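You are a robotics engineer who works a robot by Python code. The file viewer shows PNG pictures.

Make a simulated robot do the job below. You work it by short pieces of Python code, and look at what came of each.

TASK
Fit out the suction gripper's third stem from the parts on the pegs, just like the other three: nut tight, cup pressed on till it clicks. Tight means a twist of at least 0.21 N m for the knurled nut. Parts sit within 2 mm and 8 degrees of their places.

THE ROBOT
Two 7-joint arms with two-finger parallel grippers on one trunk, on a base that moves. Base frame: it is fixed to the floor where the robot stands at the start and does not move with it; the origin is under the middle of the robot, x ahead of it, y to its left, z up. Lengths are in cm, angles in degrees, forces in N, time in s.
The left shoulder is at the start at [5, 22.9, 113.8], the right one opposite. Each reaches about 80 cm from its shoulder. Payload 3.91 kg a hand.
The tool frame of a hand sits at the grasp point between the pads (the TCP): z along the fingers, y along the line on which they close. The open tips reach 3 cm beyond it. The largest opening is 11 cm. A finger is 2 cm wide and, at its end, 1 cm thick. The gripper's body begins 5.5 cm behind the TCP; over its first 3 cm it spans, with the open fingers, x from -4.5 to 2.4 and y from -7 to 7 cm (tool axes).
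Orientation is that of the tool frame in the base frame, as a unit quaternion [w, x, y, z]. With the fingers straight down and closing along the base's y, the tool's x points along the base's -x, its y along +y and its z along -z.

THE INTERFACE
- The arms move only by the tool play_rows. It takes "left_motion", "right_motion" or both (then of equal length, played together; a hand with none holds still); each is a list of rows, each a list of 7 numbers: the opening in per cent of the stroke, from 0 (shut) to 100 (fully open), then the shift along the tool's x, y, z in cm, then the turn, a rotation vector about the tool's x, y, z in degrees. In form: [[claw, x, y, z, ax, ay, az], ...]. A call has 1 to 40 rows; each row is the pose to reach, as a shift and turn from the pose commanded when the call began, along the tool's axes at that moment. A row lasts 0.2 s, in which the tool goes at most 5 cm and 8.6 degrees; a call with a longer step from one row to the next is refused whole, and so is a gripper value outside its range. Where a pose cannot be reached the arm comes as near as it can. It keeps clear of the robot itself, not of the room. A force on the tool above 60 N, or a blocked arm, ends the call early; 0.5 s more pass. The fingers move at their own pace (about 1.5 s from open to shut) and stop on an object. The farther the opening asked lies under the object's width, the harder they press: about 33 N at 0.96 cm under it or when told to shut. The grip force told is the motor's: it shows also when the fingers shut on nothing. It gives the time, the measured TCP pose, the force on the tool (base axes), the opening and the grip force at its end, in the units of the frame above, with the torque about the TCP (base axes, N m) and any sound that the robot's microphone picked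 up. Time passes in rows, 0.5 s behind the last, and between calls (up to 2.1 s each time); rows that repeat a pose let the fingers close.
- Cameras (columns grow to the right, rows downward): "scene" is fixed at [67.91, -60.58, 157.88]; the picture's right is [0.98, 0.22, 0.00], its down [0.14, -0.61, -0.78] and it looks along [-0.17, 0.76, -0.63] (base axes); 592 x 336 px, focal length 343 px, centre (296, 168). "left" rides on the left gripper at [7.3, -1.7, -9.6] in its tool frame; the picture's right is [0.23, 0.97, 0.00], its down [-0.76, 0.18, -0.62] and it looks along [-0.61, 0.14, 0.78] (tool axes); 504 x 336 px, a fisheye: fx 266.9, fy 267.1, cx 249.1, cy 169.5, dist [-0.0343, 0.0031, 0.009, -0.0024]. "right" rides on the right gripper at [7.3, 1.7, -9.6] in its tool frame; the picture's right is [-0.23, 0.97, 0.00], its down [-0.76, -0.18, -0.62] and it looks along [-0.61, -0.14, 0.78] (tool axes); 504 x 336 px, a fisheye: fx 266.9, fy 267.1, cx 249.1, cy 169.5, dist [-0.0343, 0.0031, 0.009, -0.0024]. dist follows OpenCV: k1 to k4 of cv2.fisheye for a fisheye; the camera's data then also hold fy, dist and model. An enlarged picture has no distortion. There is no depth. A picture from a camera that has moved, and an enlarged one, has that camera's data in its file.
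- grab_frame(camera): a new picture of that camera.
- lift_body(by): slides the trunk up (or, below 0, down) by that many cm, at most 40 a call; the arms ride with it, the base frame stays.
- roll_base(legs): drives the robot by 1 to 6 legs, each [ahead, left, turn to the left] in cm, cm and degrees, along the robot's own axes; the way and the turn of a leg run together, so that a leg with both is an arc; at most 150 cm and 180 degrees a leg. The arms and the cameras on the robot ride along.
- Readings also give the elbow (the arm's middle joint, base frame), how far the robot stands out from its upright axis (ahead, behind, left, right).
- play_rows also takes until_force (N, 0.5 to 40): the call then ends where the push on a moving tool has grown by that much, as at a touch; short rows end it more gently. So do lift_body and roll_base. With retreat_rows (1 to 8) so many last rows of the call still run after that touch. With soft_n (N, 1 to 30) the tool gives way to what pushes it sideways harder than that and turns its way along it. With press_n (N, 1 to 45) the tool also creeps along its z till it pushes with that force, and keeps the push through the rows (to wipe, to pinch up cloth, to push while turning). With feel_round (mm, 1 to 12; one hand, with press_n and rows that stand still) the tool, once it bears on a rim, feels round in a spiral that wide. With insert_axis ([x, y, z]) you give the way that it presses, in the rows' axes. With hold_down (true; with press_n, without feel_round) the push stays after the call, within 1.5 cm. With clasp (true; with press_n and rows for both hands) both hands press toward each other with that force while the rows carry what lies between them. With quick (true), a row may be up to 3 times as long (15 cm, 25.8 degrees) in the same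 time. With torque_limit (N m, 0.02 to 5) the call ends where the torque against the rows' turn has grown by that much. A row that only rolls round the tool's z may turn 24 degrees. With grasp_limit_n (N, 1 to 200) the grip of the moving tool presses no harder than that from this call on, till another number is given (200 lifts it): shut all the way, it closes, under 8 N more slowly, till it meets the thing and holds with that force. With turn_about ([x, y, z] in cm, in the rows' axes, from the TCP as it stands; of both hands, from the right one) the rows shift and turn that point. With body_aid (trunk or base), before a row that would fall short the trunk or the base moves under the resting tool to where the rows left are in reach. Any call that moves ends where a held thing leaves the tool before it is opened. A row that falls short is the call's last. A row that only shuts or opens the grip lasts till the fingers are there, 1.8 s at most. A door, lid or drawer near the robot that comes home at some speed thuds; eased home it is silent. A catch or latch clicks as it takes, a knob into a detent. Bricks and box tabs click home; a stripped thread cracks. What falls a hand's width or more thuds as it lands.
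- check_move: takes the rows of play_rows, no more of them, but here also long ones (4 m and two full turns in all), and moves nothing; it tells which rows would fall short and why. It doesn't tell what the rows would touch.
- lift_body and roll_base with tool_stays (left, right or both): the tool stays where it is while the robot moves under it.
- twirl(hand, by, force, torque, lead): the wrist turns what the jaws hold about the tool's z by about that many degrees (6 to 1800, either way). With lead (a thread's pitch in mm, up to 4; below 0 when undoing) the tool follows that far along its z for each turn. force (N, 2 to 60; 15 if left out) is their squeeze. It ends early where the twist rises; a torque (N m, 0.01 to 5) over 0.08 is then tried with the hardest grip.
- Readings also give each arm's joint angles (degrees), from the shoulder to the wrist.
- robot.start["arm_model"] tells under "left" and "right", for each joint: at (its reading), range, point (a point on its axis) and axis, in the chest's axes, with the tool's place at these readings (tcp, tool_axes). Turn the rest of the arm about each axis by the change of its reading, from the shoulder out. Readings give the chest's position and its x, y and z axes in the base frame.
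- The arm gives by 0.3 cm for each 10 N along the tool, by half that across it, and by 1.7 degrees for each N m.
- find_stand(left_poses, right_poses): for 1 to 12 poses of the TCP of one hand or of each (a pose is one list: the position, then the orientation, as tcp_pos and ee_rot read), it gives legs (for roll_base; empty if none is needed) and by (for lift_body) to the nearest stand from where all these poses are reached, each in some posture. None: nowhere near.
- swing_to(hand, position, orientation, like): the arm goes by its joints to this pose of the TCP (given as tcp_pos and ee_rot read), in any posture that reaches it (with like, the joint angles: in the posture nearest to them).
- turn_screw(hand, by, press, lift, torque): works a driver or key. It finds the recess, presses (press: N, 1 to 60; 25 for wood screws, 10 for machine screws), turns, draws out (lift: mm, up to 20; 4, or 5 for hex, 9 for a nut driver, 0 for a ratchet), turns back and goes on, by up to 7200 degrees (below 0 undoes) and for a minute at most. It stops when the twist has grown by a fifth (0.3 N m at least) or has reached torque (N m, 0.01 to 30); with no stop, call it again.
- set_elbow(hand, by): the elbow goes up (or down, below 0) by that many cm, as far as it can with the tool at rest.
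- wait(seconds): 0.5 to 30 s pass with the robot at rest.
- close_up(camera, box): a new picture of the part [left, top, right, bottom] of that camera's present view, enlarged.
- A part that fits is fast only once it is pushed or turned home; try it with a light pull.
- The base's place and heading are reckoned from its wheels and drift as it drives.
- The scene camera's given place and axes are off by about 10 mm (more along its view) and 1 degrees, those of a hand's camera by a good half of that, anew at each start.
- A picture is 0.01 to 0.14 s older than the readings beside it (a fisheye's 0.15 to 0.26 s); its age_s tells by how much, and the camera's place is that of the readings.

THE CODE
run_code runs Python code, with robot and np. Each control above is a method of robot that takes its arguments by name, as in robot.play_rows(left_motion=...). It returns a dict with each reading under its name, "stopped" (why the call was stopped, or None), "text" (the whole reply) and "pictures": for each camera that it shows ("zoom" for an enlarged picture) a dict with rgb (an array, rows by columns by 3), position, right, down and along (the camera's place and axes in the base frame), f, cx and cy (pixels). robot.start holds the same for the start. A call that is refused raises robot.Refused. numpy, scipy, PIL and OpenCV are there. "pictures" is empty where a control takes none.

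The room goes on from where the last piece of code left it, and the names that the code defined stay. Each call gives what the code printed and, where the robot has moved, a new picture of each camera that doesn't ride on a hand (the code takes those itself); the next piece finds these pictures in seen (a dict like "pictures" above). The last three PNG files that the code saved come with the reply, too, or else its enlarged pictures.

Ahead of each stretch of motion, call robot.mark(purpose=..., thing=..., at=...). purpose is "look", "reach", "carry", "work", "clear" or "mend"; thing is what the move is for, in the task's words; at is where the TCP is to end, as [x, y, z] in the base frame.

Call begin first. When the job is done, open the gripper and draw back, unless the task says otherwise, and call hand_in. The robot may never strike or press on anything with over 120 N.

Request:
begin()

```text
The code runs in /workdir/runs/start0.
clock: 0.0
left_tcp_pos: [35.55, 33.89, 126.73]
left_ee_rot: [0.0, 0.0, 1.0, 0.0]
left_ft_force: [0.0, 0.7, 0.4]
left_moment: [0.0, -0.04, 0.01]
left_gripper_width: 11.01
left_grip_force: 0.0
left_joint angles: [-5.4, 135.4, 31.0, 91.0, 137.8, -105.5, 23.2]
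left_elbow: [8.87, 43.77, 136.23]
right_tcp_pos: [28.87, -1.52, 125.65]
right_ee_rot: [0.0, 0.001, 1.0, 0.001]
right_ft_force: [0.5, 0.5, -0.7]
right_moment: [0.0, 0.02, 0.0]
right_gripper_width: 10.99
right_grip_force: 0.0
right_joint angles: [122.1, 13.1, -65.0, 94.3, -52.5, 115.2, -82.8]
right_elbow: [30.2, -28.21, 130.72]
trunk travel left (down, up): [-35.8, 14.5]
robot x, y, heading: [0.06, 0.04, 0.1]
stands out: [40.1, 29.5, 51.2, 34.5]
chest position: [-0.05, 0.05, 113.84]
chest axes: [[1.0, 0.0, 0.0], [0.0, 1.0, 0.0], [0.0, 0.0, 1.0]]
at 0 s; pictures: scene
```

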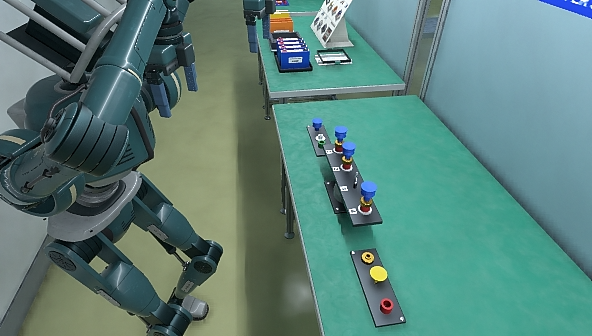

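```python
from PIL import Image
def save(p,n): Image.fromarray(np.asarray(p['rgb']).astype(np.uint8)).save(n)
def info(p): return {k:(np.round(v,4).tolist() if k!='rgb' and not isinstance(v,str) else (v.shape if k=='rgb' else v)) for k,v in p.items()}
print(robot.start.keys())
print(info(robot.start['pictures']['scene']))
print(robot.start['arm_model'])
z=[]
for i,b in enumerate([[300,110,400,235],[335,240,425,335],[300,112,356,168]]):
    r=robot.close_up(camera='scene',box=b); p=r['pictures']['zoom']; z.append(p); save(p,f'z{i}.png'); print(info(p))
```

```text
dict_keys(['stopped', 'text', 'clock', 'left_tcp_pos', 'left_ee_rot', 'left_ft_force', 'left_moment', 'left_gripper_width', 'left_grip_force', 'left_joint angles', 'left_elbow', 'right_tcp_pos', 'right_ee_rot', 'right_ft_force', 'right_moment', 'right_gripper_width', 'right_grip_force', 'right_joint angles', 'right_elbow', 'trunk travel left (down, up)', 'robot x, y, heading', 'stands out', 'chest position', 'chest axes', 'pictures', 'arm_model'])
{'position': [67.91, -60.58, 157.88], 'right': [0.9753, 0.2208, 0.0], 'down': [0.1392, -0.6148, -0.7763], 'along': [-0.1714, 0.7572, -0.6303], 'f': 342.7, 'cx': 296.0, 'cy': 168.0, 'age_s': 0.068, 'rgb': (336, 592, 3)}
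{'left': {'at': [-5.36, 135.35, 31.01, 91.03, 137.76, -105.52, 23.17], 'range': [[-66.0, 170.0], [-23.0, 147.0], [-147.0, 147.0], [2.0, 144.0], [-164.0, 164.0], [-115.0, 115.0], [-172.0, 172.0]], 'point': [[5.0, 16.46, 0.0], [5.0, 22.9, 0.0], [5.62, 29.44, 6.59], [8.83, 43.95, 22.52], [17.5, 41.7, 26.51], [35.57, 33.97, 31.97], [35.57, 33.97, 26.47]], 'axis': [[0.0, -1.0, 0.0], [0.9956, 0.0, -0.0934], [-0.0664, -0.7027, -0.7083], [0.4567, 0.6098, -0.6478], [-0.8858, 0.3791, -0.2676], [-0.3935, -0.9193, 0.0001], [0.0, 0.0001, 1.0]], 'slides': [False, False, False, False, False, False, False], 'tcp': [35.57, 33.97, 12.97], 'tool_axes': [[-1.0, 0.0, 0.0], [0.0, 1.0, -0.0001], [0.0, -0.0001, -1.0]]}, 'right': {'at': [122.06, 13.07, -65.02, 94.31, -52.52, 115.16, -82.83], 'range': [[-66.0, 170.0], [-23.0, 147.0], [-147.0, 147.0], [2.0, 144.0], [-164.0, 164.0], [-115.0, 115.0], [-172.0, 172.0]], 'point': [[5.0, -16.46, 0.0], [5.0, -22.9, 0.0], [12.68, -25.0, 4.81], [30.49, -28.15, 16.96], [31.05, -19.85, 22.16], [28.76, -1.54, 30.86], [28.76, -1.53, 25.36]], 'axis': [[0.0, -1.0, 0.0], [0.5307, 0.0, -0.8475], [0.8256, -0.2262, 0.517], [-0.562, -0.4114, 0.7175], [-0.1123, 0.8975, 0.4265], [-0.9923, -0.124, -0.0003], [0.0001, 0.0016, -1.0]], 'slides': [False, False, False, False, False, False, False], 'tcp': [28.76, -1.51, 11.86], 'tool_axes': [[-1.0, 0.0007, -0.0001], [0.0007, 1.0, 0.0016], [0.0001, 0.0016, -1.0]]}}
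{'position': [67.91, -60.58, 157.88], 'right': [0.9753, 0.2208, 0.0], 'down': [0.1392, -0.6148, -0.7763], 'along': [-0.1714, 0.7572, -0.6303], 'f': 921.3, 'cx': 150.8, 'cy': 155.9, 'age_s': 0.068, 'rgb': (336, 592, 3)}
{'position': [67.91, -60.58, 157.88], 'right': [0.9753, 0.2208, 0.0], 'down': [0.1392, -0.6148, -0.7763], 'along': [-0.1714, 0.7572, -0.6303], 'f': 1212.2, 'cx': -1.1, 'cy': -254.7, 'age_s': 0.068, 'rgb': (336, 592, 3)}
{'position': [67.91, -60.58, 157.88], 'right': [0.9753, 0.2208, 0.0], 'down': [0.1392, -0.6148, -0.7763], 'along': [-0.1714, 0.7572, -0.6303], 'f': 2056.4, 'cx': 104.0, 'cy': 336.0, 'age_s': 0.068, 'rgb': (336, 592, 3)}
at 0 s; pictures: z0.png, z1.png, z2.png
```

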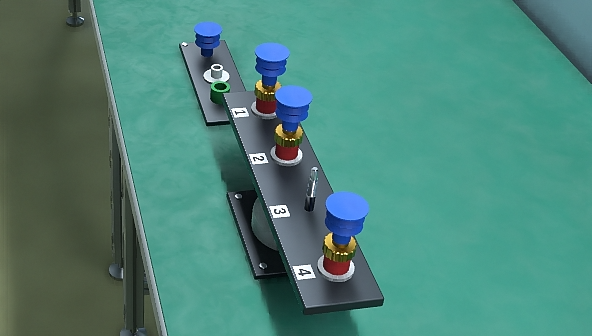

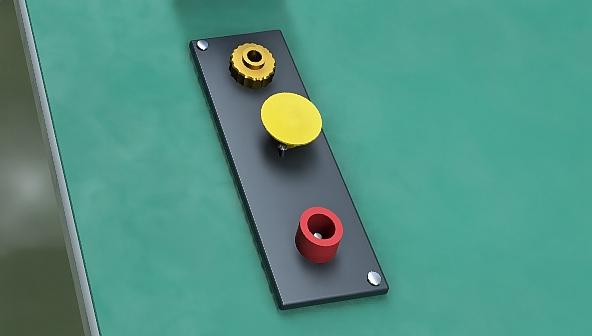

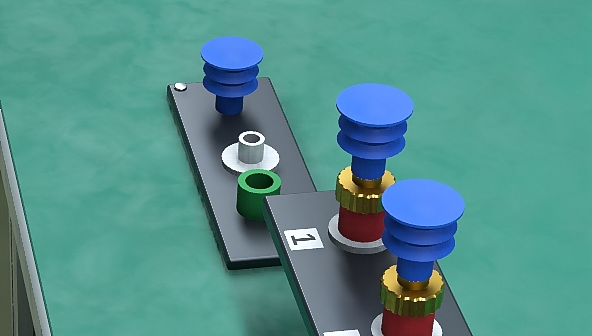

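```python
Z={}
def zoom(cam,cx,cy,w,name,h=None):
    h=h or w*336/(592 if cam=='scene' else 504)
    r=robot.close_up(camera=cam,box=[cx-w/2,cy-h/2,cx+w/2,cy+h/2]); p=r['pictures']['zoom']; Z[name]=p; save(p,name+'.png'); return p
def big(p,name,k=2):
    im=Image.fromarray(np.asarray(p['rgb']).astype(np.uint8)); im.resize((im.width*k,im.height*k),Image.LANCZOS).save(name+'.png')
for n,(cx,cy) in {'s34':(362,192),'s12':(345,150),'sR':(378,280)}.items():
    p=zoom('scene',cx,cy,110 if n=='sR' else 98,n); big(p,n); print(n,info(p))
```

```text
s34 {'position': [67.91, -60.58, 157.88], 'right': [0.9753, 0.2208, 0.0], 'down': [0.1392, -0.6148, -0.7763], 'along': [-0.1714, 0.7572, -0.6303], 'f': 2070.4, 'cx': -102.7, 'cy': 23.0, 'age_s': 0.068, 'rgb': (336, 592, 3)}
s12 {'position': [67.91, -60.58, 157.88], 'right': [0.9753, 0.2208, 0.0], 'down': [0.1392, -0.6148, -0.7763], 'along': [-0.1714, 0.7572, -0.6303], 'f': 2070.4, 'cx': 0.0, 'cy': 276.7, 'age_s': 0.068, 'rgb': (336, 592, 3)}
sR {'position': [67.91, -60.58, 157.88], 'right': [0.9753, 0.2208, 0.0], 'down': [0.1392, -0.6148, -0.7763], 'along': [-0.1714, 0.7572, -0.6303], 'f': 1844.6, 'cx': -145.3, 'cy': -434.8, 'age_s': 0.068, 'rgb': (336, 592, 3)}
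at 0 s; pictures: s34.png, s12.png, sR.png
```

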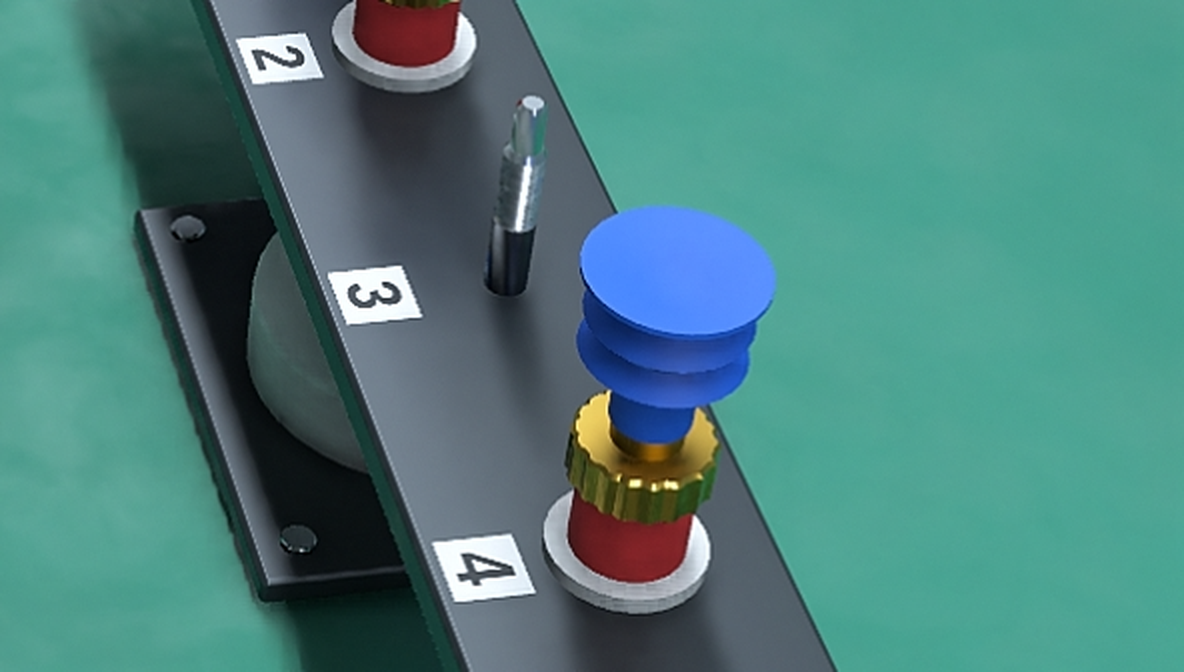

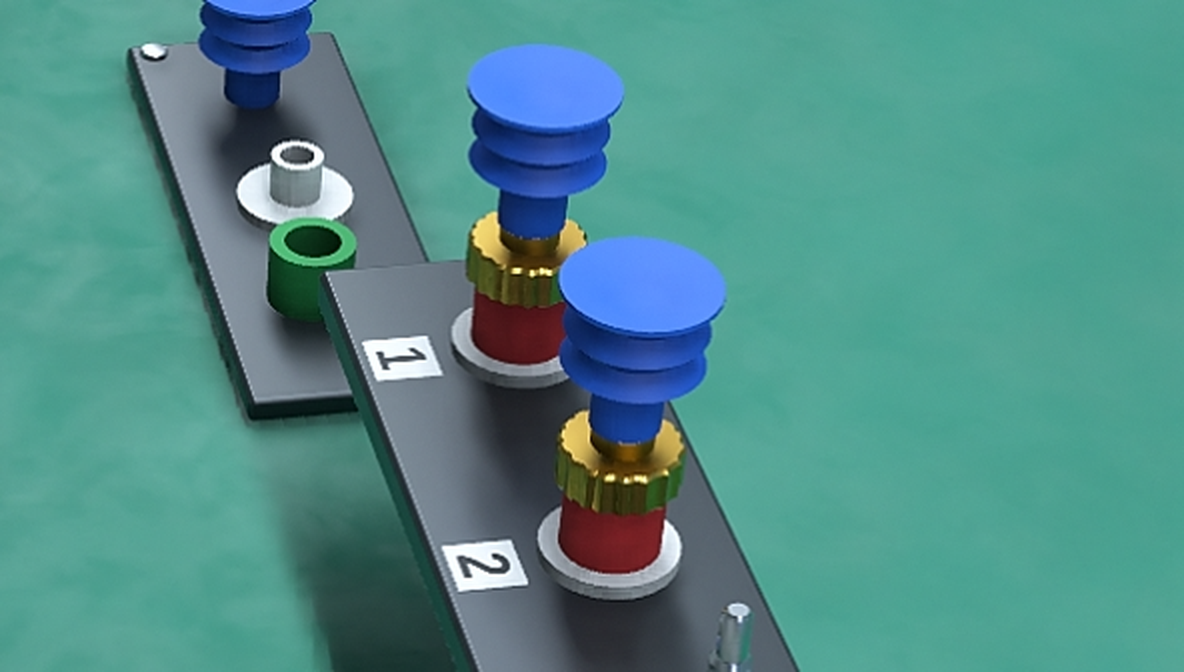

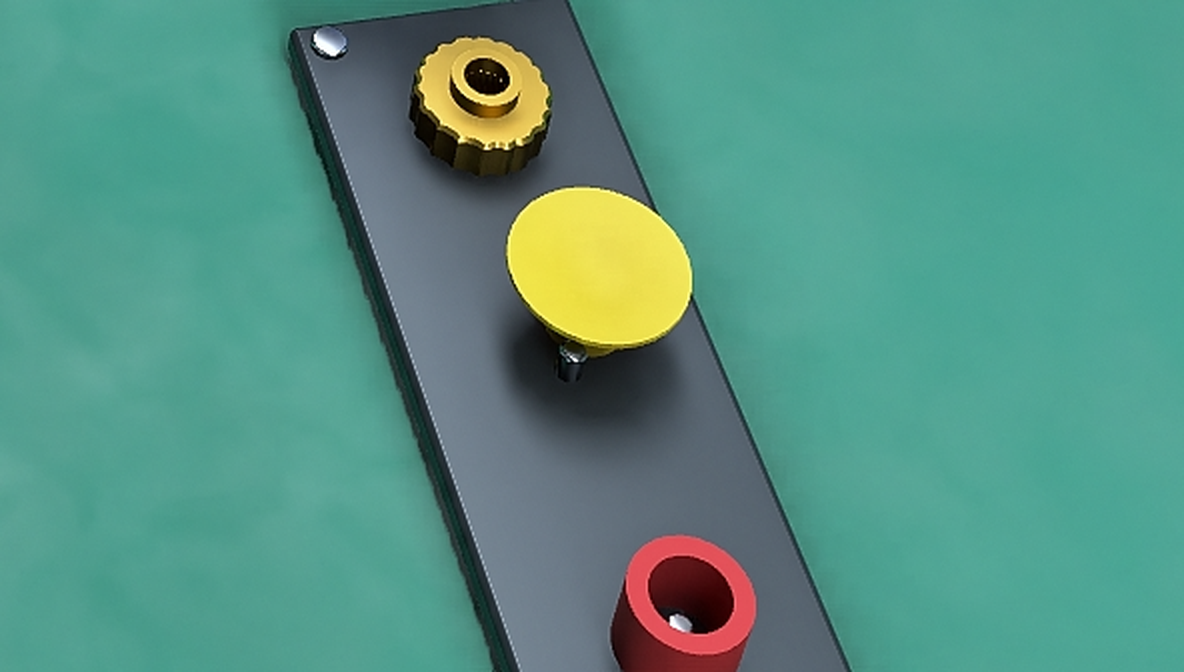

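```python
for c in ['left','right']:
    p=robot.grab_frame(camera=c)['pictures'][c]; Z[c+'0']=p; big(p,c+'0'); print(info(p))
```

```text
{'position': [28.54, 32.15, 136.4], 'right': [-0.2263, 0.9741, 0.0004], 'down': [0.7615, 0.1767, 0.6236], 'along': [0.6074, 0.1414, -0.7817], 'f': 266.9, 'cx': 249.1, 'cy': 169.5, 'fy': 267.1, 'dist': [-0.0343, 0.0031, 0.009, -0.0024], 'model': 'fisheye', 'age_s': 0.222, 'rgb': (336, 504, 3)}
{'position': [21.5, 0.02, 135.3], 'right': [0.2265, 0.974, 0.0007], 'down': [0.7615, -0.1776, 0.6234], 'along': [0.6073, -0.1406, -0.7819], 'f': 266.9, 'cx': 249.1, 'cy': 169.5, 'fy': 267.1, 'dist': [-0.0343, 0.0031, 0.009, -0.0024], 'model': 'fisheye', 'age_s': 0.201, 'rgb': (336, 504, 3)}
at 0 s; pictures: left0.png, right0.png
```

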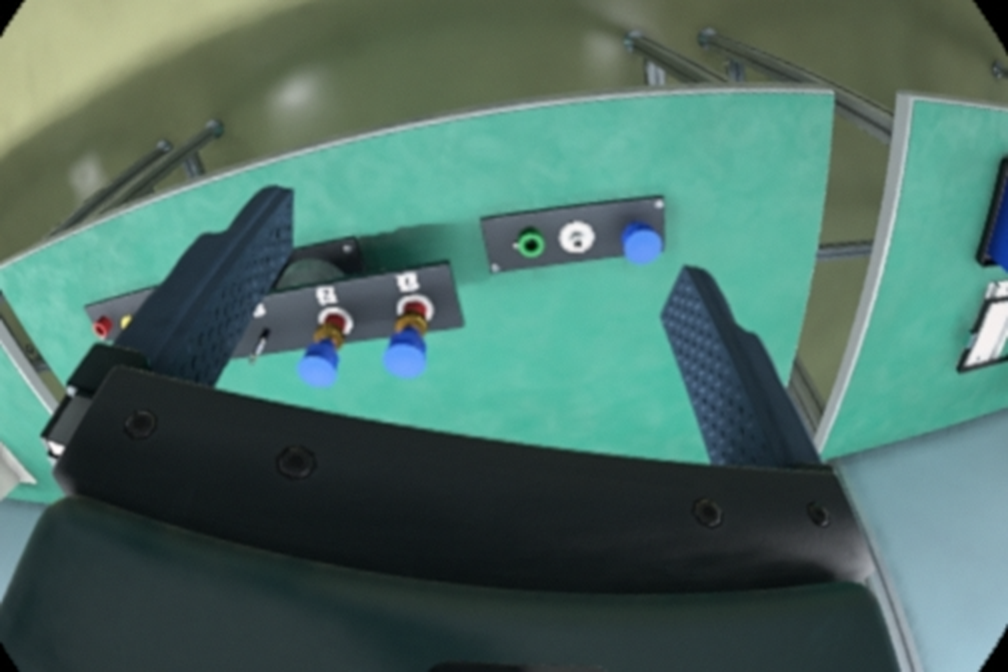

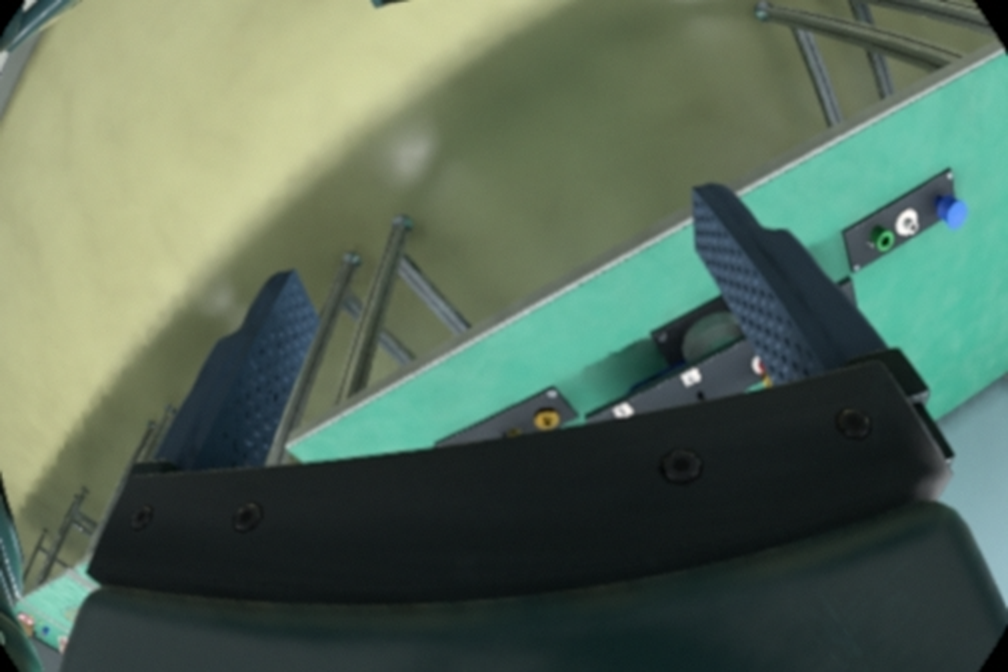

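```python
p=zoom('left',288,118,110,'l_plate'); big(p,'l_plate'); print(info(p))
p=zoom('left',175,155,130,'l_bar'); big(p,'l_bar'); print(info(p))
p=zoom('right',450,112,100,'r_plate'); big(p,'r_plate'); print(info(p))
```

```text
{'position': [28.54, 32.15, 136.4], 'right': [-0.2263, 0.9741, 0.0004], 'down': [0.7615, 0.1767, 0.6236], 'along': [0.6074, 0.1414, -0.7817], 'f': 1123.9, 'cx': 70.7, 'cy': 486.4, 'age_s': 0.222, 'rgb': (504, 504, 3)}
{'position': [28.54, 32.15, 136.4], 'right': [-0.2263, 0.9741, 0.0004], 'down': [0.7615, 0.1767, 0.6236], 'along': [0.6074, 0.1414, -0.7817], 'f': 903.0, 'cx': 534.6, 'cy': 308.4, 'age_s': 0.222, 'rgb': (504, 504, 3)}
{'position': [21.5, 0.02, 135.3], 'right': [0.2265, 0.974, 0.0007], 'down': [0.7615, -0.1776, 0.6234], 'along': [0.6073, -0.1406, -0.7819], 'f': 557.3, 'cx': -359.8, 'cy': 436.8, 'age_s': 0.201, 'rgb': (504, 504, 3)}
at 0 s; pictures: l_plate.png, l_bar.png, r_plate.png
```

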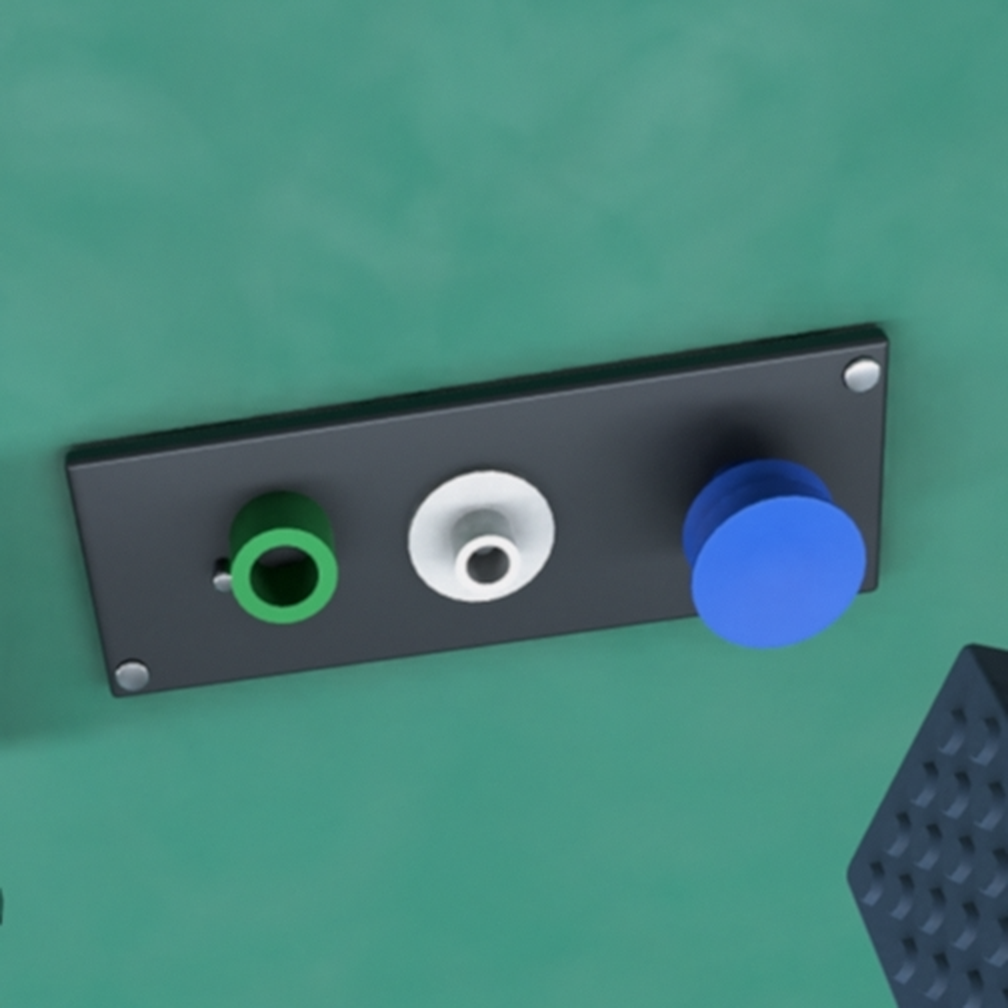

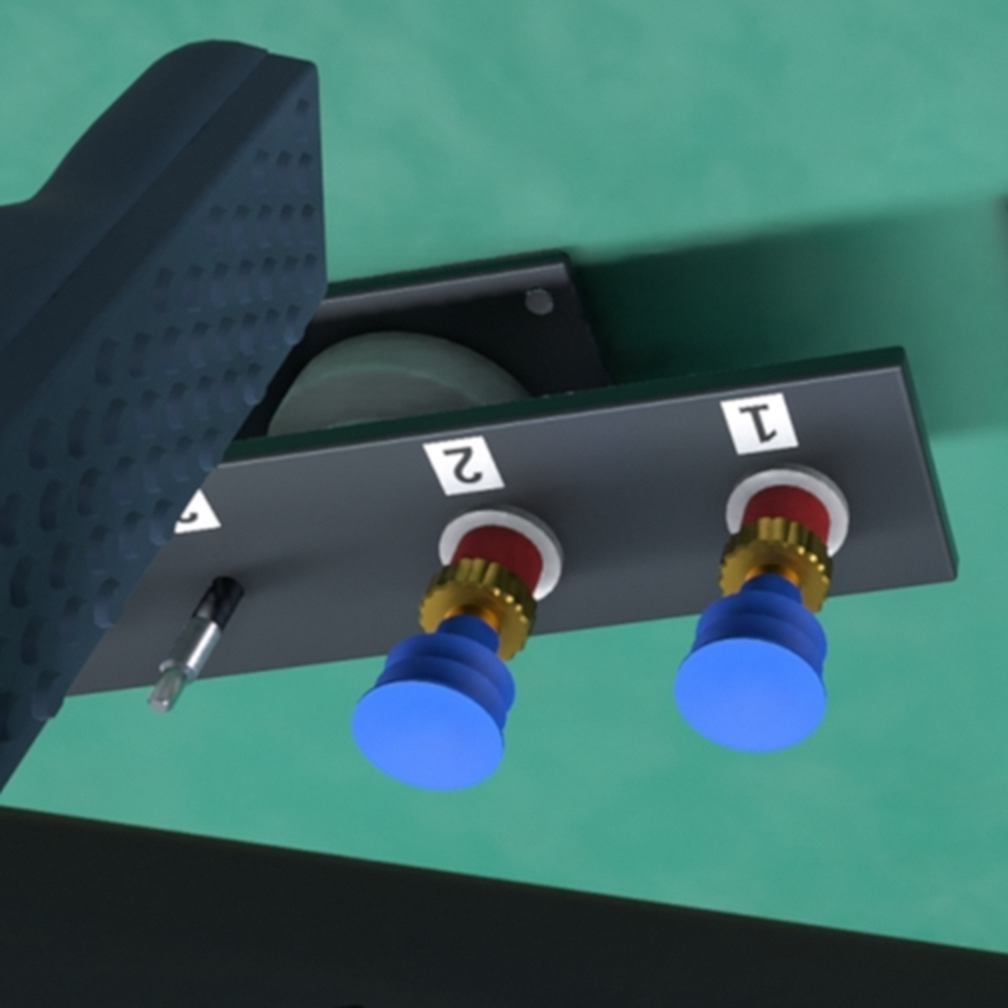

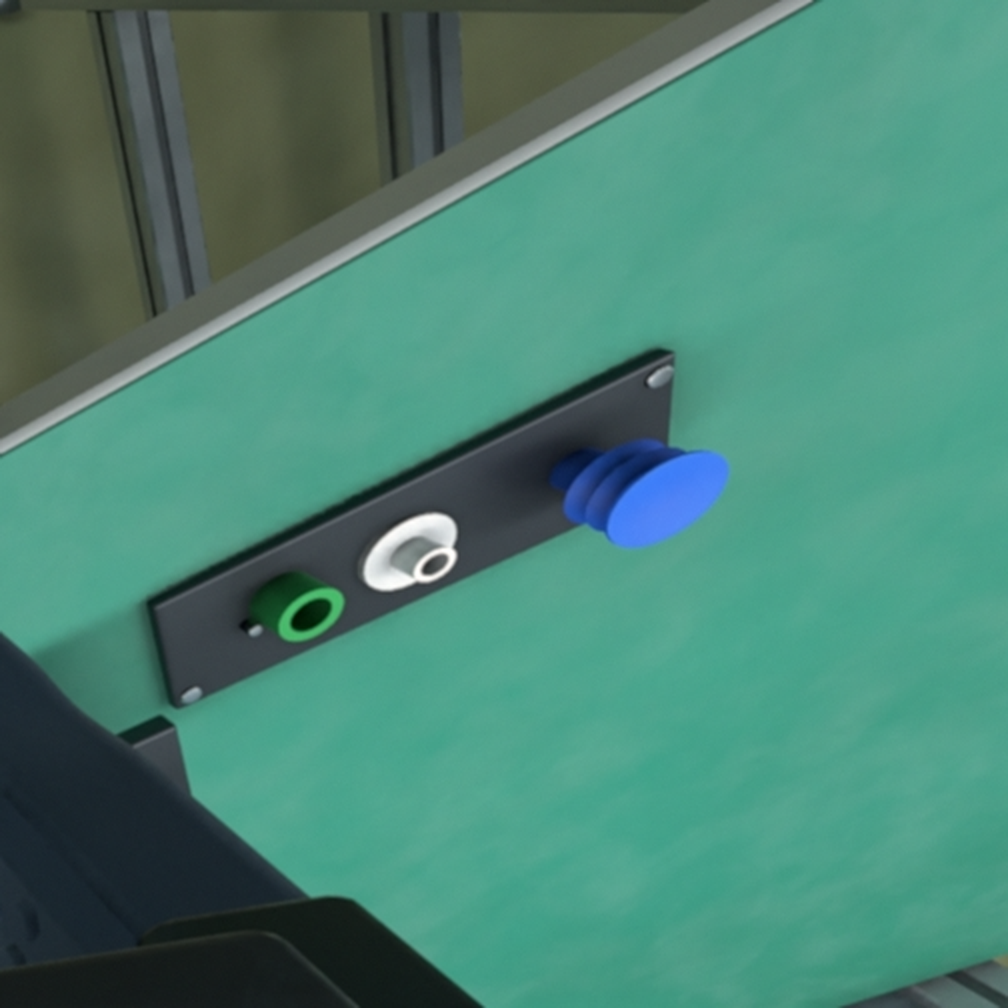

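```python
p=zoom('right',272,205,84,'r_nut'); big(p,'r_nut'); print(info(p))
p=zoom('right',338,185,90,'r_bar'); big(p,'r_bar'); print(info(p))
p=zoom('left',58,160,60,'l_red'); big(p,'l_red'); print(info(p))
Z['z0'],Z['z1'],Z['z2']=z
```

```text
{'position': [21.5, 0.02, 135.3], 'right': [0.2265, 0.974, 0.0007], 'down': [0.7615, -0.1776, 0.6234], 'along': [0.6073, -0.1406, -0.7819], 'f': 1540.4, 'cx': 112.5, 'cy': 38.8, 'age_s': 0.201, 'rgb': (504, 504, 3)}
{'position': [21.5, 0.02, 135.3], 'right': [0.2265, 0.974, 0.0007], 'down': [0.7615, -0.1776, 0.6234], 'along': [0.6073, -0.1406, -0.7819], 'f': 1276.5, 'cx': -212.5, 'cy': 168.7, 'age_s': 0.201, 'rgb': (504, 504, 3)}
{'position': [28.54, 32.15, 136.4], 'right': [-0.2263, 0.9741, 0.0004], 'down': [0.7615, 0.1767, 0.6236], 'along': [0.6074, 0.1414, -0.7817], 'f': 1158.8, 'cx': 1316.1, 'cy': 308.4, 'age_s': 0.222, 'rgb': (504, 504, 3)}
at 0 s; pictures: r_nut.png, r_bar.png, l_red.png
```

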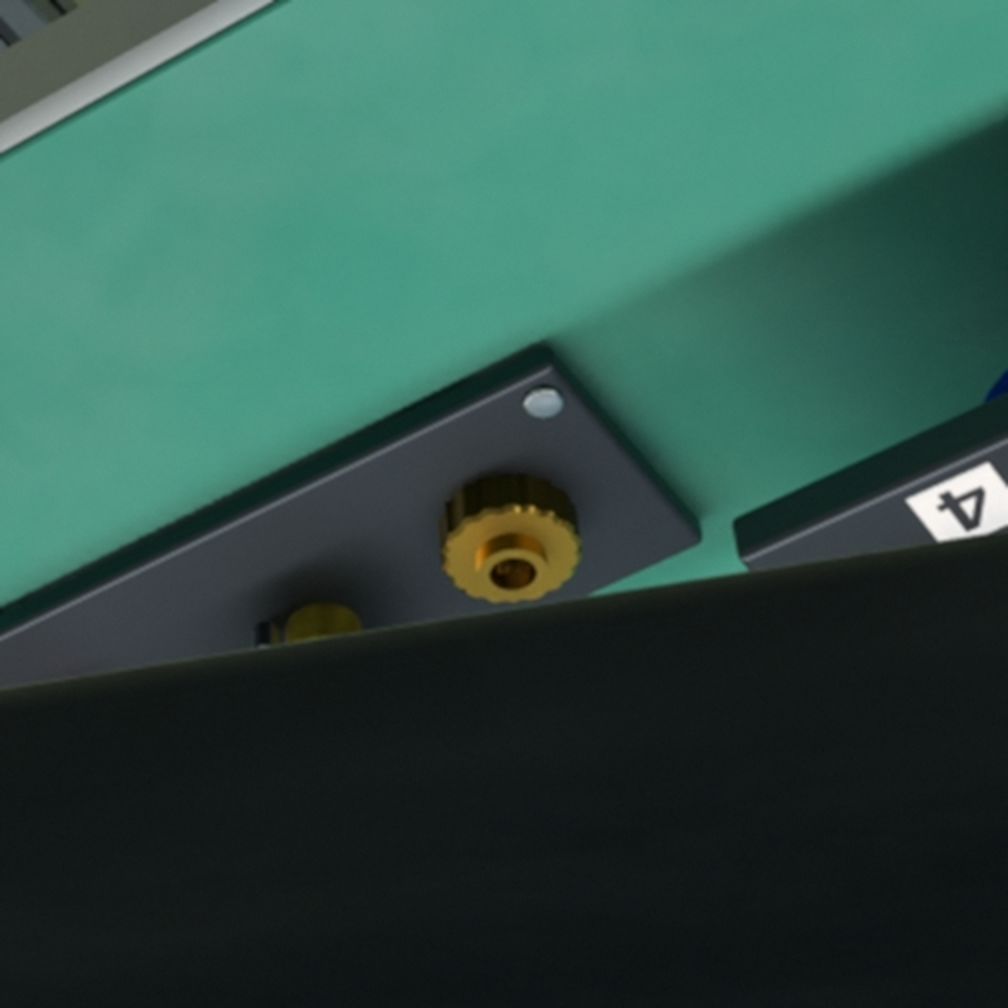

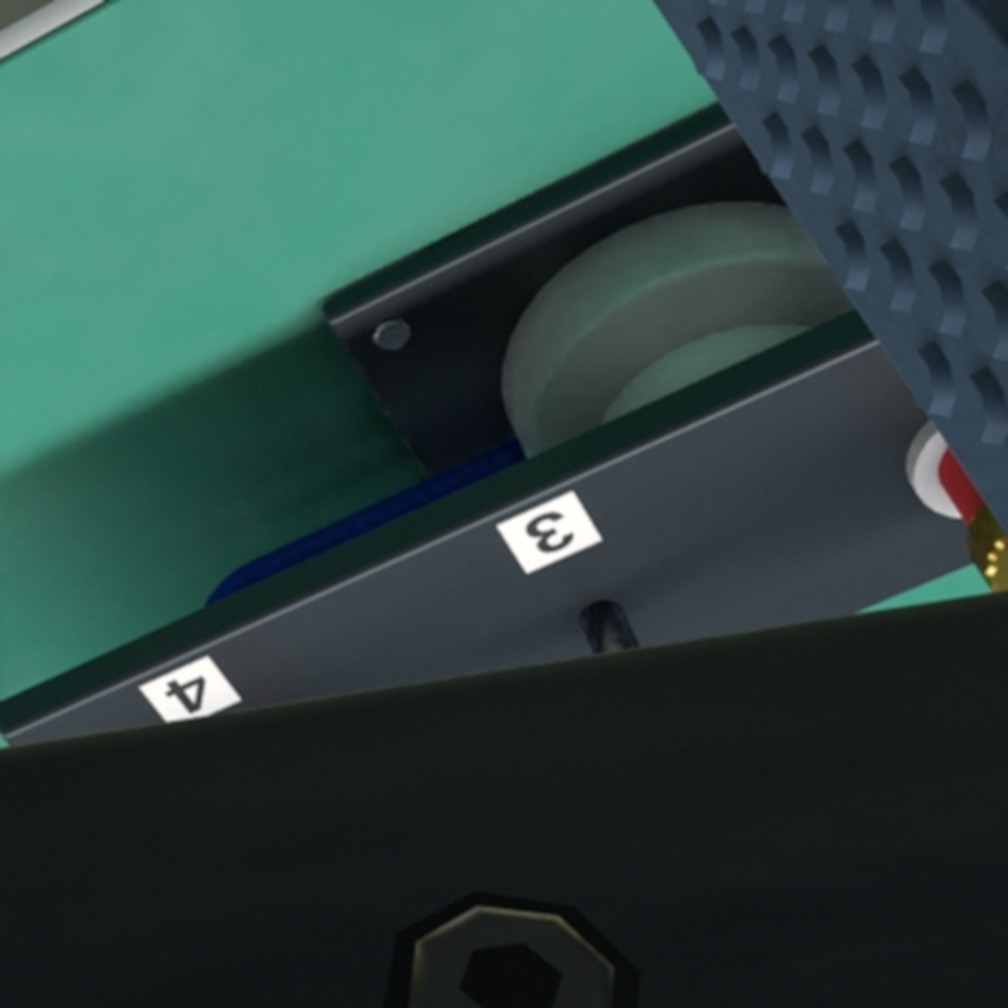

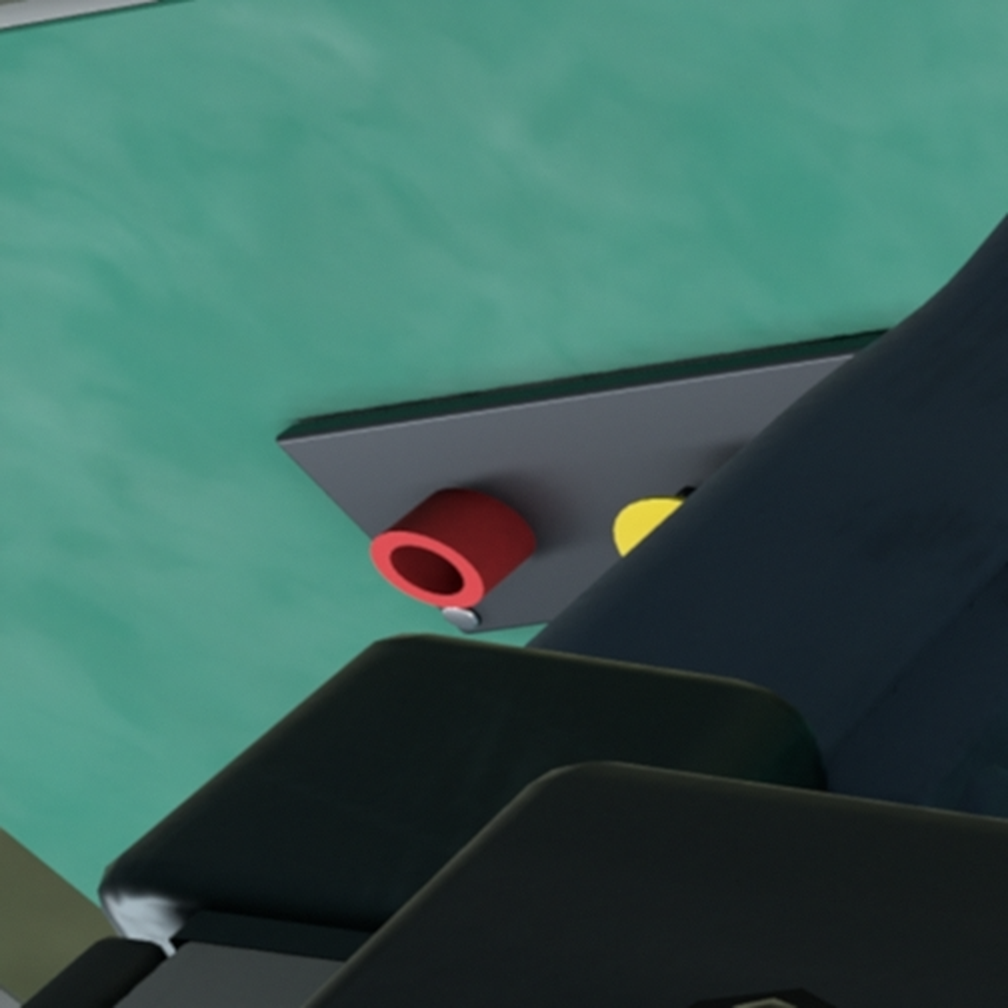

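```python
from scipy.spatial.transform import Rotation as Rot
from scipy.optimize import least_squares
import cv2
CAM={}
for n in Z: CAM[n]='left' if n.startswith('l') else ('right' if n.startswith('r') else 'scene')
OBS=[]
def ob(img,k=2,s=1.0,**pts):
    for n,(u,v) in pts.items(): OBS.append((img,n,u/k,v/k,s))
ob('s12',A=(153,51),bush=(297,154),green=(313,241),cup1=(546,87),cup2=(642,286),tip=(738,610),L1=(401,359),L2=(484,566))
ob('z2',k=1,cup=(232,53))
ob('s34',tip=(532,103),b1=(187,228),b2=(298,539),L3=(375,295),L4=(484,567),L2=(280,58))
ob('sR',C=(329,42),nut=(486,76),red=(691,595))
ob('z1',k=1,D=(374.5,277.5),C=(202,45))
ob('l_plate',A=(862,374),B=(131,676),bush=(488,566),green=(284,576),cup=(779,571))
ob('r_plate',A=(659,376),B=(191,694),bush=(434,564),green=(311,613),cup=(668,499))
ob('l_bar',cup1=(750,695),cup2=(428,735),tip=(160,704),b1=(539,301),L1=(760,424),L2=(463,465))
ob('r_nut',C=(543,402),nut=(513,573),L4=(963,507))
ob('r_bar',b2=(392,335),L3=(550,532),L4=(190,693))
ob('l_red',red=(427,570),D=(459,617))
ERR={c:np.zeros(6) for c in ['scene','left','right']}
def campose(img,E=None):
    p=Z[img]; e=(E or ERR)[CAM[img]]
    R=np.array([p['right'],p['down'],p['along']],float).T
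    U,_,Vt=np.linalg.svd(R); R=U@Vt
    return np.array(p['position'])+R@e[:3], R@Rot.from_rotvec(np.radians(e[3:])).as_matrix()
def proj(img,X,E=None):
    t,R=campose(img,E); p=Z[img]; q=(np.asarray(X)-t)@R
    return np.stack([p['f']*q[...,0]/q[...,2]+p['cx'],p['f']*q[...,1]/q[...,2]+p['cy']],-1)
def ray(img,u,v,k=2,E=None):
    t,R=campose(img,E); p=Z[img]; d=R@np.array([(u/k-p['cx'])/p['f'],(v/k-p['cy'])/p['f'],1]); return t,d/np.linalg.norm(d)
def onz(img,u,v,zz,k=2):
    t,d=ray(img,u,v,k); return t+d*(zz-t[2])/d[2]
def tri(rs):
    A=sum(np.eye(3)-np.outer(d,d) for t,d in rs); b=sum((np.eye(3)-np.outer(d,d))@t for t,d in rs); return np.linalg.solve(A,b)
LEVEL=[['A','B','C','D'],['L1','L2','L3','L4'],['cup1','cup2'],['b1','b2']]
def ba():
    global ERR,P
    names=sorted({o[1] for o in OBS}); cs=list(ERR)
    P0=[tri([ray(o[0],o[2],o[3],1) for o in OBS if o[1]==n]) for n in names]
    def un(x): return {c:x[6*i:6*i+6] for i,c in enumerate(cs)},{n:x[18+3*i:21+3*i] for i,n in enumerate(names)}
    def f(x):
        E,Pp=un(x); r=[]
        for img,n,u,v,s in OBS: r+=list((proj(img,Pp[n],E)-[u,v])/(0.6*s))
        for c in cs: r+=list(E[c]/(np.array([.7,.7,1.2,.7,.7,.7]) if c=='scene' else np.array([.4,.4,.6,.4,.4,.4])))
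        for g in LEVEL:
            zs=np.array([Pp[n][2] for n in g if n in Pp]); r+=list((zs-zs.mean())/0.02)
        return np.array(r)
    s=least_squares(f,np.concatenate([ERR[c] for c in cs]+P0)); ERR,P=un(s.x)
    sd=np.sqrt(np.diag(np.linalg.inv(s.jac.T@s.jac))); Es,Ps=un(sd)
    print('rms',np.sqrt(np.mean(s.fun[:2*len(OBS)]**2)))
    for c in cs: print(c,ERR[c].round(2),Es[c].round(2))
    for n in names: print(n,P[n].round(2),Ps[n].round(2))
    for o,rr in zip(OBS,s.fun[:2*len(OBS)].reshape(-1,2)):
        if np.abs(rr).max()>2: print('big',o,rr.round(1))
ba()
```

```text
rms 0.4771991451614556
scene [-0.17  0.18  0.22  0.46 -0.15 -0.39] [0.52 0.48 0.89 0.16 0.28 0.34]
left [ 0.08  0.01 -0.18 -0.22 -0.41  0.13] [0.35 0.31 0.4  0.28 0.2  0.23]
right [-0.01  0.09  0.17  0.48  0.32 -0.1 ] [0.31 0.32 0.39 0.28 0.24 0.22]
A [46.53 53.63 85.96] [0.46 0.58 0.63]
B [58.49 38.52 85.96] [0.51 0.45 0.63]
C [69.84 -3.57 85.96] [0.56 0.38 0.63]
D [ 81.81 -18.64  85.96] [0.68 0.48 0.63]
L1 [58.02 29.56 92.48] [0.47 0.38 0.57]
L2 [61.41 21.23 92.48] [0.49 0.35 0.56]
L3 [64.81 12.99 92.47] [0.51 0.33 0.57]
L4 [68.19  4.6  92.49] [0.53 0.34 0.57]
b1 [59.4  21.83 85.93] [0.49 0.36 0.62]
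b2 [63.78 11.14 85.93] [0.52 0.34 0.62]
bush [52.53 46.1  87.65] [0.47 0.51 0.62]
cup [50.07 52.13 89.89] [0.47 0.56 0.6 ]
cup1 [ 61.03  30.79 100.7 ] [0.48 0.38 0.5 ]
cup2 [ 64.4   22.47 100.69] [0.49 0.35 0.5 ]
green [53.82 41.32 87.8 ] [0.47 0.47 0.61]
nut [73.42 -4.96 87.54] [0.59 0.39 0.62]
red [ 78.3  -17.09  87.76] [0.64 0.46 0.62]
tip [67.76 14.21 97.86] [0.52 0.34 0.52]
at 0 s; pictures: none, as the robot has not moved
```

```python
Z['scene0']=robot.start['pictures']['scene']; CAM['scene0']='scene'
bd=P['L1']-P['L4']; bd[2]=0; bd/=np.linalg.norm(bd); ad=np.array([bd[1],-bd[0],0]); print(ad,bd,np.degrees(np.arctan2(ad[1],ad[0])))
for uv in [(274,106),(324,335),(417,96)]:
    X=onz('scene0',*uv,85.2,1); print(X.round(1),X@ad,X@bd)
for n in ['tip','bush','cup','nut','red']: print(n,(P[n]@ad).round(2),(P[n]@bd).round(2))
def circ(c,r,zz=None,n=90):
    a=np.linspace(0,2*np.pi,n); c=np.array([c[0],c[1],c[2] if zz is None else zz]); return c+r*np.stack([np.cos(a),np.sin(a),0*a],1)
def overlay(img,curves,name=None,k=2):
    p=Z[img]; im=cv2.resize(np.asarray(p['rgb']).astype(np.uint8),None,fx=k,fy=k,interpolation=cv2.INTER_CUBIC)
    for cu in curves:
        uv=proj(img,cu)*k-0.5
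        for q in uv[::2]: cv2.circle(im,tuple(np.round(q*16).astype(int)),10,(255,0,255),-1,cv2.LINE_AA,4)
    Image.fromarray(im).save((name or img+'_o')+'.png')
def axis_rz(img,u,v,c,k=2):
    # closest approach of ray to vertical axis through c: radius and height
    t,d=ray(img,u,v,k); s=((np.array(c[:2])-t[:2])@d[:2])/(d[:2]@d[:2]); X=t+s*d; return round(np.linalg.norm(X[:2]-c[:2]),3),round(X[2],2)
def front_z(img,u,v,c,r,k=2):
    t,d=ray(img,u,v,k); o=t[:2]-np.array(c[:2]); A=d[:2]@d[:2]; B=o@d[:2]; C=o@o-r*r; s=(-B-np.sqrt(B*B-A*C))/A; return round((t+s*d)[2],2)
c4=P['tip']-9*bd
print('cup4',onz('s34',678,271,100.7), c4)
for n,uv in dict(cupL=(581,262),cupR=(776,281),bel2L=(577,340),bel2R=(749,362),neckL=(609,410),neckR=(694,415),nutL=(570,440),nutR=(719,452),slL=(569,535),slR=(690,545),flL=(544,535),flR=(711,552)).items(): print(n,axis_rz('s34',*uv,c4))
for n,uv in dict(sL=(486,280),sR=(527,284),thL=(502,160),thR=(544,163),tL=(515,122),tR=(547,125),t0L=(521,102),t0R=(544,104)).items(): print(n,axis_rz('s34',*uv,P['tip']))
for n,uv in dict(L=(271,154),R=(323,154),iL=(281,154),iR=(313,154),fL=(237,192),fR=(353,193)).items(): print('bush',n,axis_rz('s12',*uv,P['bush']))
for n,uv in dict(L=(627,583),R=(755,610),iL=(649,587),iR=(733,604)).items(): print('red',n,axis_rz('sR',*uv,P['red']))
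for n,uv in dict(L=(413,88),R=(552,101),cL=(451,73),cR=(521,80),iL=(463,74),iR=(509,78)).items(): print('nut',n,axis_rz('sR',*uv,P['nut']))
```

```text
[0.92609715 0.37728513 0.        ] [-0.37728513  0.92609715  0.        ] 22.165618715110803
[28.2 67.9 85.2] 51.70758577501761 52.24351962547311
[ 65.9 -25.7  85.2] 51.357645458716334 -48.634457812242246
[89.6 92.5 85.2] 117.8344573699243 51.828371942403194
tip 68.11 -12.41
bush 66.04 22.87
cup 66.03 29.39
nut 66.12 -32.29
red 66.07 -45.37
cup4 [ 71.18627781   5.84578847 100.7       ] [71.15197127  5.87208179 97.85725894]
cupL (np.float64(1.934), np.float64(100.48))
cupR (np.float64(2.002), np.float64(100.95))
bel2L (np.float64(1.756), np.float64(98.32))
bel2R (np.float64(1.793), np.float64(98.62))
neckL (np.float64(0.857), np.float64(96.5))
neckR (np.float64(0.898), np.float64(96.82))
nutL (np.float64(1.558), np.float64(95.45))
nutR (np.float64(1.551), np.float64(95.94))
slL (np.float64(1.243), np.float64(92.64))
slR (np.float64(1.333), np.float64(93.06))
flL (np.float64(1.773), np.float64(92.51))
flR (np.float64(1.797), np.float64(93.0))
sL (np.float64(0.457), np.float64(92.36))
sR (np.float64(0.498), np.float64(92.44))
thL (np.float64(0.487), np.float64(96.06))
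thR (np.float64(0.464), np.float64(96.16))
tL (np.float64(0.319), np.float64(97.23))
tR (np.float64(0.402), np.float64(97.28))
t0L (np.float64(0.251), np.float64(97.84))
t0R (np.float64(0.265), np.float64(97.88))
bush L (np.float64(0.804), np.float64(87.62))
bush R (np.float64(0.791), np.float64(87.71))
bush iL (np.float64(0.497), np.float64(87.63))
bush iR (np.float64(0.485), np.float64(87.69))
bush fL (np.float64(1.794), np.float64(86.17))
bush fR (np.float64(1.791), np.float64(86.35))
red L (np.float64(1.24), np.float64(87.29))
red R (np.float64(1.233), np.float64(88.22))
red iL (np.float64(0.812), np.float64(87.44))
red iR (np.float64(0.807), np.float64(88.08))
nut L (np.float64(1.553), np.float64(86.47))
nut R (np.float64(1.554), np.float64(87.35))
nut cL (np.float64(0.779), np.float64(87.33))
nut cR (np.float64(0.78), np.float64(87.75))
nut iL (np.float64(0.511), np.float64(87.4))
nut iR (np.float64(0.511), np.float64(87.7))
at 0 s; pictures: none, as the robot has not moved
```

```python
AM=robot.start['arm_model']
def fk(h,q):
    m=AM[h]; R=np.eye(3); t=np.zeros(3); pts=[]
    for i in range(7):
        p=np.array(m['point'][i]); a=np.array(m['axis'][i]); a=a/np.linalg.norm(a); pts.append(R@p+t)
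        Ri=Rot.from_rotvec(a*np.radians(q[i]-m['at'][i])).as_matrix(); t=t+R@(p-Ri@p); R=R@Ri
    return R@np.array(m['tcp'])+t, R@np.array(m['tool_axes']).T, pts
def Rdown(yaw): return Rot.from_euler('z',yaw,degrees=True).as_matrix()@np.diag([-1.,1,-1])
def quat(R): x=Rot.from_matrix(R).as_quat(); return [x[3],x[0],x[1],x[2]]
def Rq(q): return Rot.from_quat([q[1],q[2],q[3],q[0]]).as_matrix()
def ik(h,p,R,q0,w=0.002):
    rg=np.array(AM[h]['range']); mid=rg.mean(1); half=(rg[:,1]-rg[:,0])/2
    def f(q):
        pp,RR,_=fk(h,q); return np.r_[pp-p,20*Rot.from_matrix(RR@R.T).as_rotvec(),w*(q-q0),0.2*((q-mid)/half)**3]
    s=least_squares(f,np.clip(q0,rg[:,0]+.1,rg[:,1]-.1),bounds=(rg[:,0],rg[:,1])); return s.x,np.abs(s.fun[:6]).max()
for A0,H in [(20,113.8),(20,124)]:
    print(A0,H)
    for h,seq in [('left',[('bush',97),('bush',89.4),('tip',105),('tip',96),('cup',90)]),('right',[('red',97),('red',89.4),('tip',105),('tip',96),('nut',89.2)])]:
        q=np.array(AM[h]['at'])
        for n,zz in seq:
            q,e=ik(h,np.array([P[n]@ad-A0,P[n]@bd+8,zz-H]),Rdown(0),q); print(h,n,zz,q.round(0),round(e,2),fk(h,q)[2][3].round(0))
qq=quat(Rdown(22.2))
print(robot.find_stand(left_poses=[[*P[n][:2],zz,*qq] for n,zz in [('bush',89.4),('tip',105),('tip',96),('cup',90)]],right_poses=[[*P[n][:2],zz,*qq] for n,zz in [('red',89.4),('tip',105),('tip',96),('nut',89.2)]])['text'])
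p=zoom('scene',190,265,200,'legs'); big(p,'legs')
```

```text
20 113.8
left bush 97 [-47. 132.  35. 101. 115. -66.  34.] 0.0 [22. 45. 13.]
left bush 89.4 [-57. 133.  33. 100. 109. -57.  37.] 0.0 [25. 45. 11.]
left tip 105 [-66. 147.  78. 106. 108. -64.  71.] 8.31 [30. 38. 11.]
left tip 96 [-66. 147.  66. 110. 104. -52.  72.] 9.25 [30. 38. 10.]
left cup 90 [-55. 125.  32.  96. 109. -61.  27.] 0.0 [21. 48.  9.]
right red 97 [  96.   67.  -93.   97.  -88.   92. -150.] 0.0 [ 19. -51.   1.]
right red 89.4 [  86.   66.  -95.   96.  -92.   82. -150.] 0.0 [ 19. -50.  -1.]
right tip 105 [ 108.   18.  -96.   84.  -73.   91. -115.] 0.0 [ 34. -31.   9.]
right tip 96 [ 100.   19. -102.   87.  -80.   82. -113.] 0.0 [ 35. -31.   5.]
right nut 89.2 [  92.   51. -103.  102.  -91.   79. -129.] 0.0 [ 26. -46.   0.]
20 124
left bush 97 [-60. 136.  31.  99. 109. -52.  37.] 0.0 [26. 44. 10.]
left bush 89.4 [-66. 147.  18.  95. 119. -34.  33.] 0.34 [30. 39.  9.]
left tip 105 [-66. 147.  64. 111. 103. -50.  72.] 9.44 [30. 38. 10.]
left tip 96 [-66. 147.  53. 114.  98. -38.  73.] 11.31 [30. 38. 10.]
left cup 90 [-66. 138.  18.  90. 119. -39.  22.] 0.01 [27. 43.  8.]
right red 97 [  82.   65.  -94.   95.  -94.   79. -150.] 0.0 [ 20. -50.  -2.]
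right red 89.4 [  73.   62.  -95.   89.  -98.   70. -151.] 0.0 [ 21. -49.  -5.]
right tip 105 [  95.   19.  -97.   87.  -85.   85. -112.] 0.0 [ 35. -31.   2.]
right tip 96 [  86.   18. -102.   85.  -92.   77. -113.] 0.0 [ 35. -31.  -2.]
right nut 89.2 [  78.   48. -102.   95. -101.   70. -130.] 0.0 [ 27. -45.  -5.]
legs: [[30.0, 7.5, 0.0]]
by: 0.0
at 0 s; pictures: scene, legs.png
```

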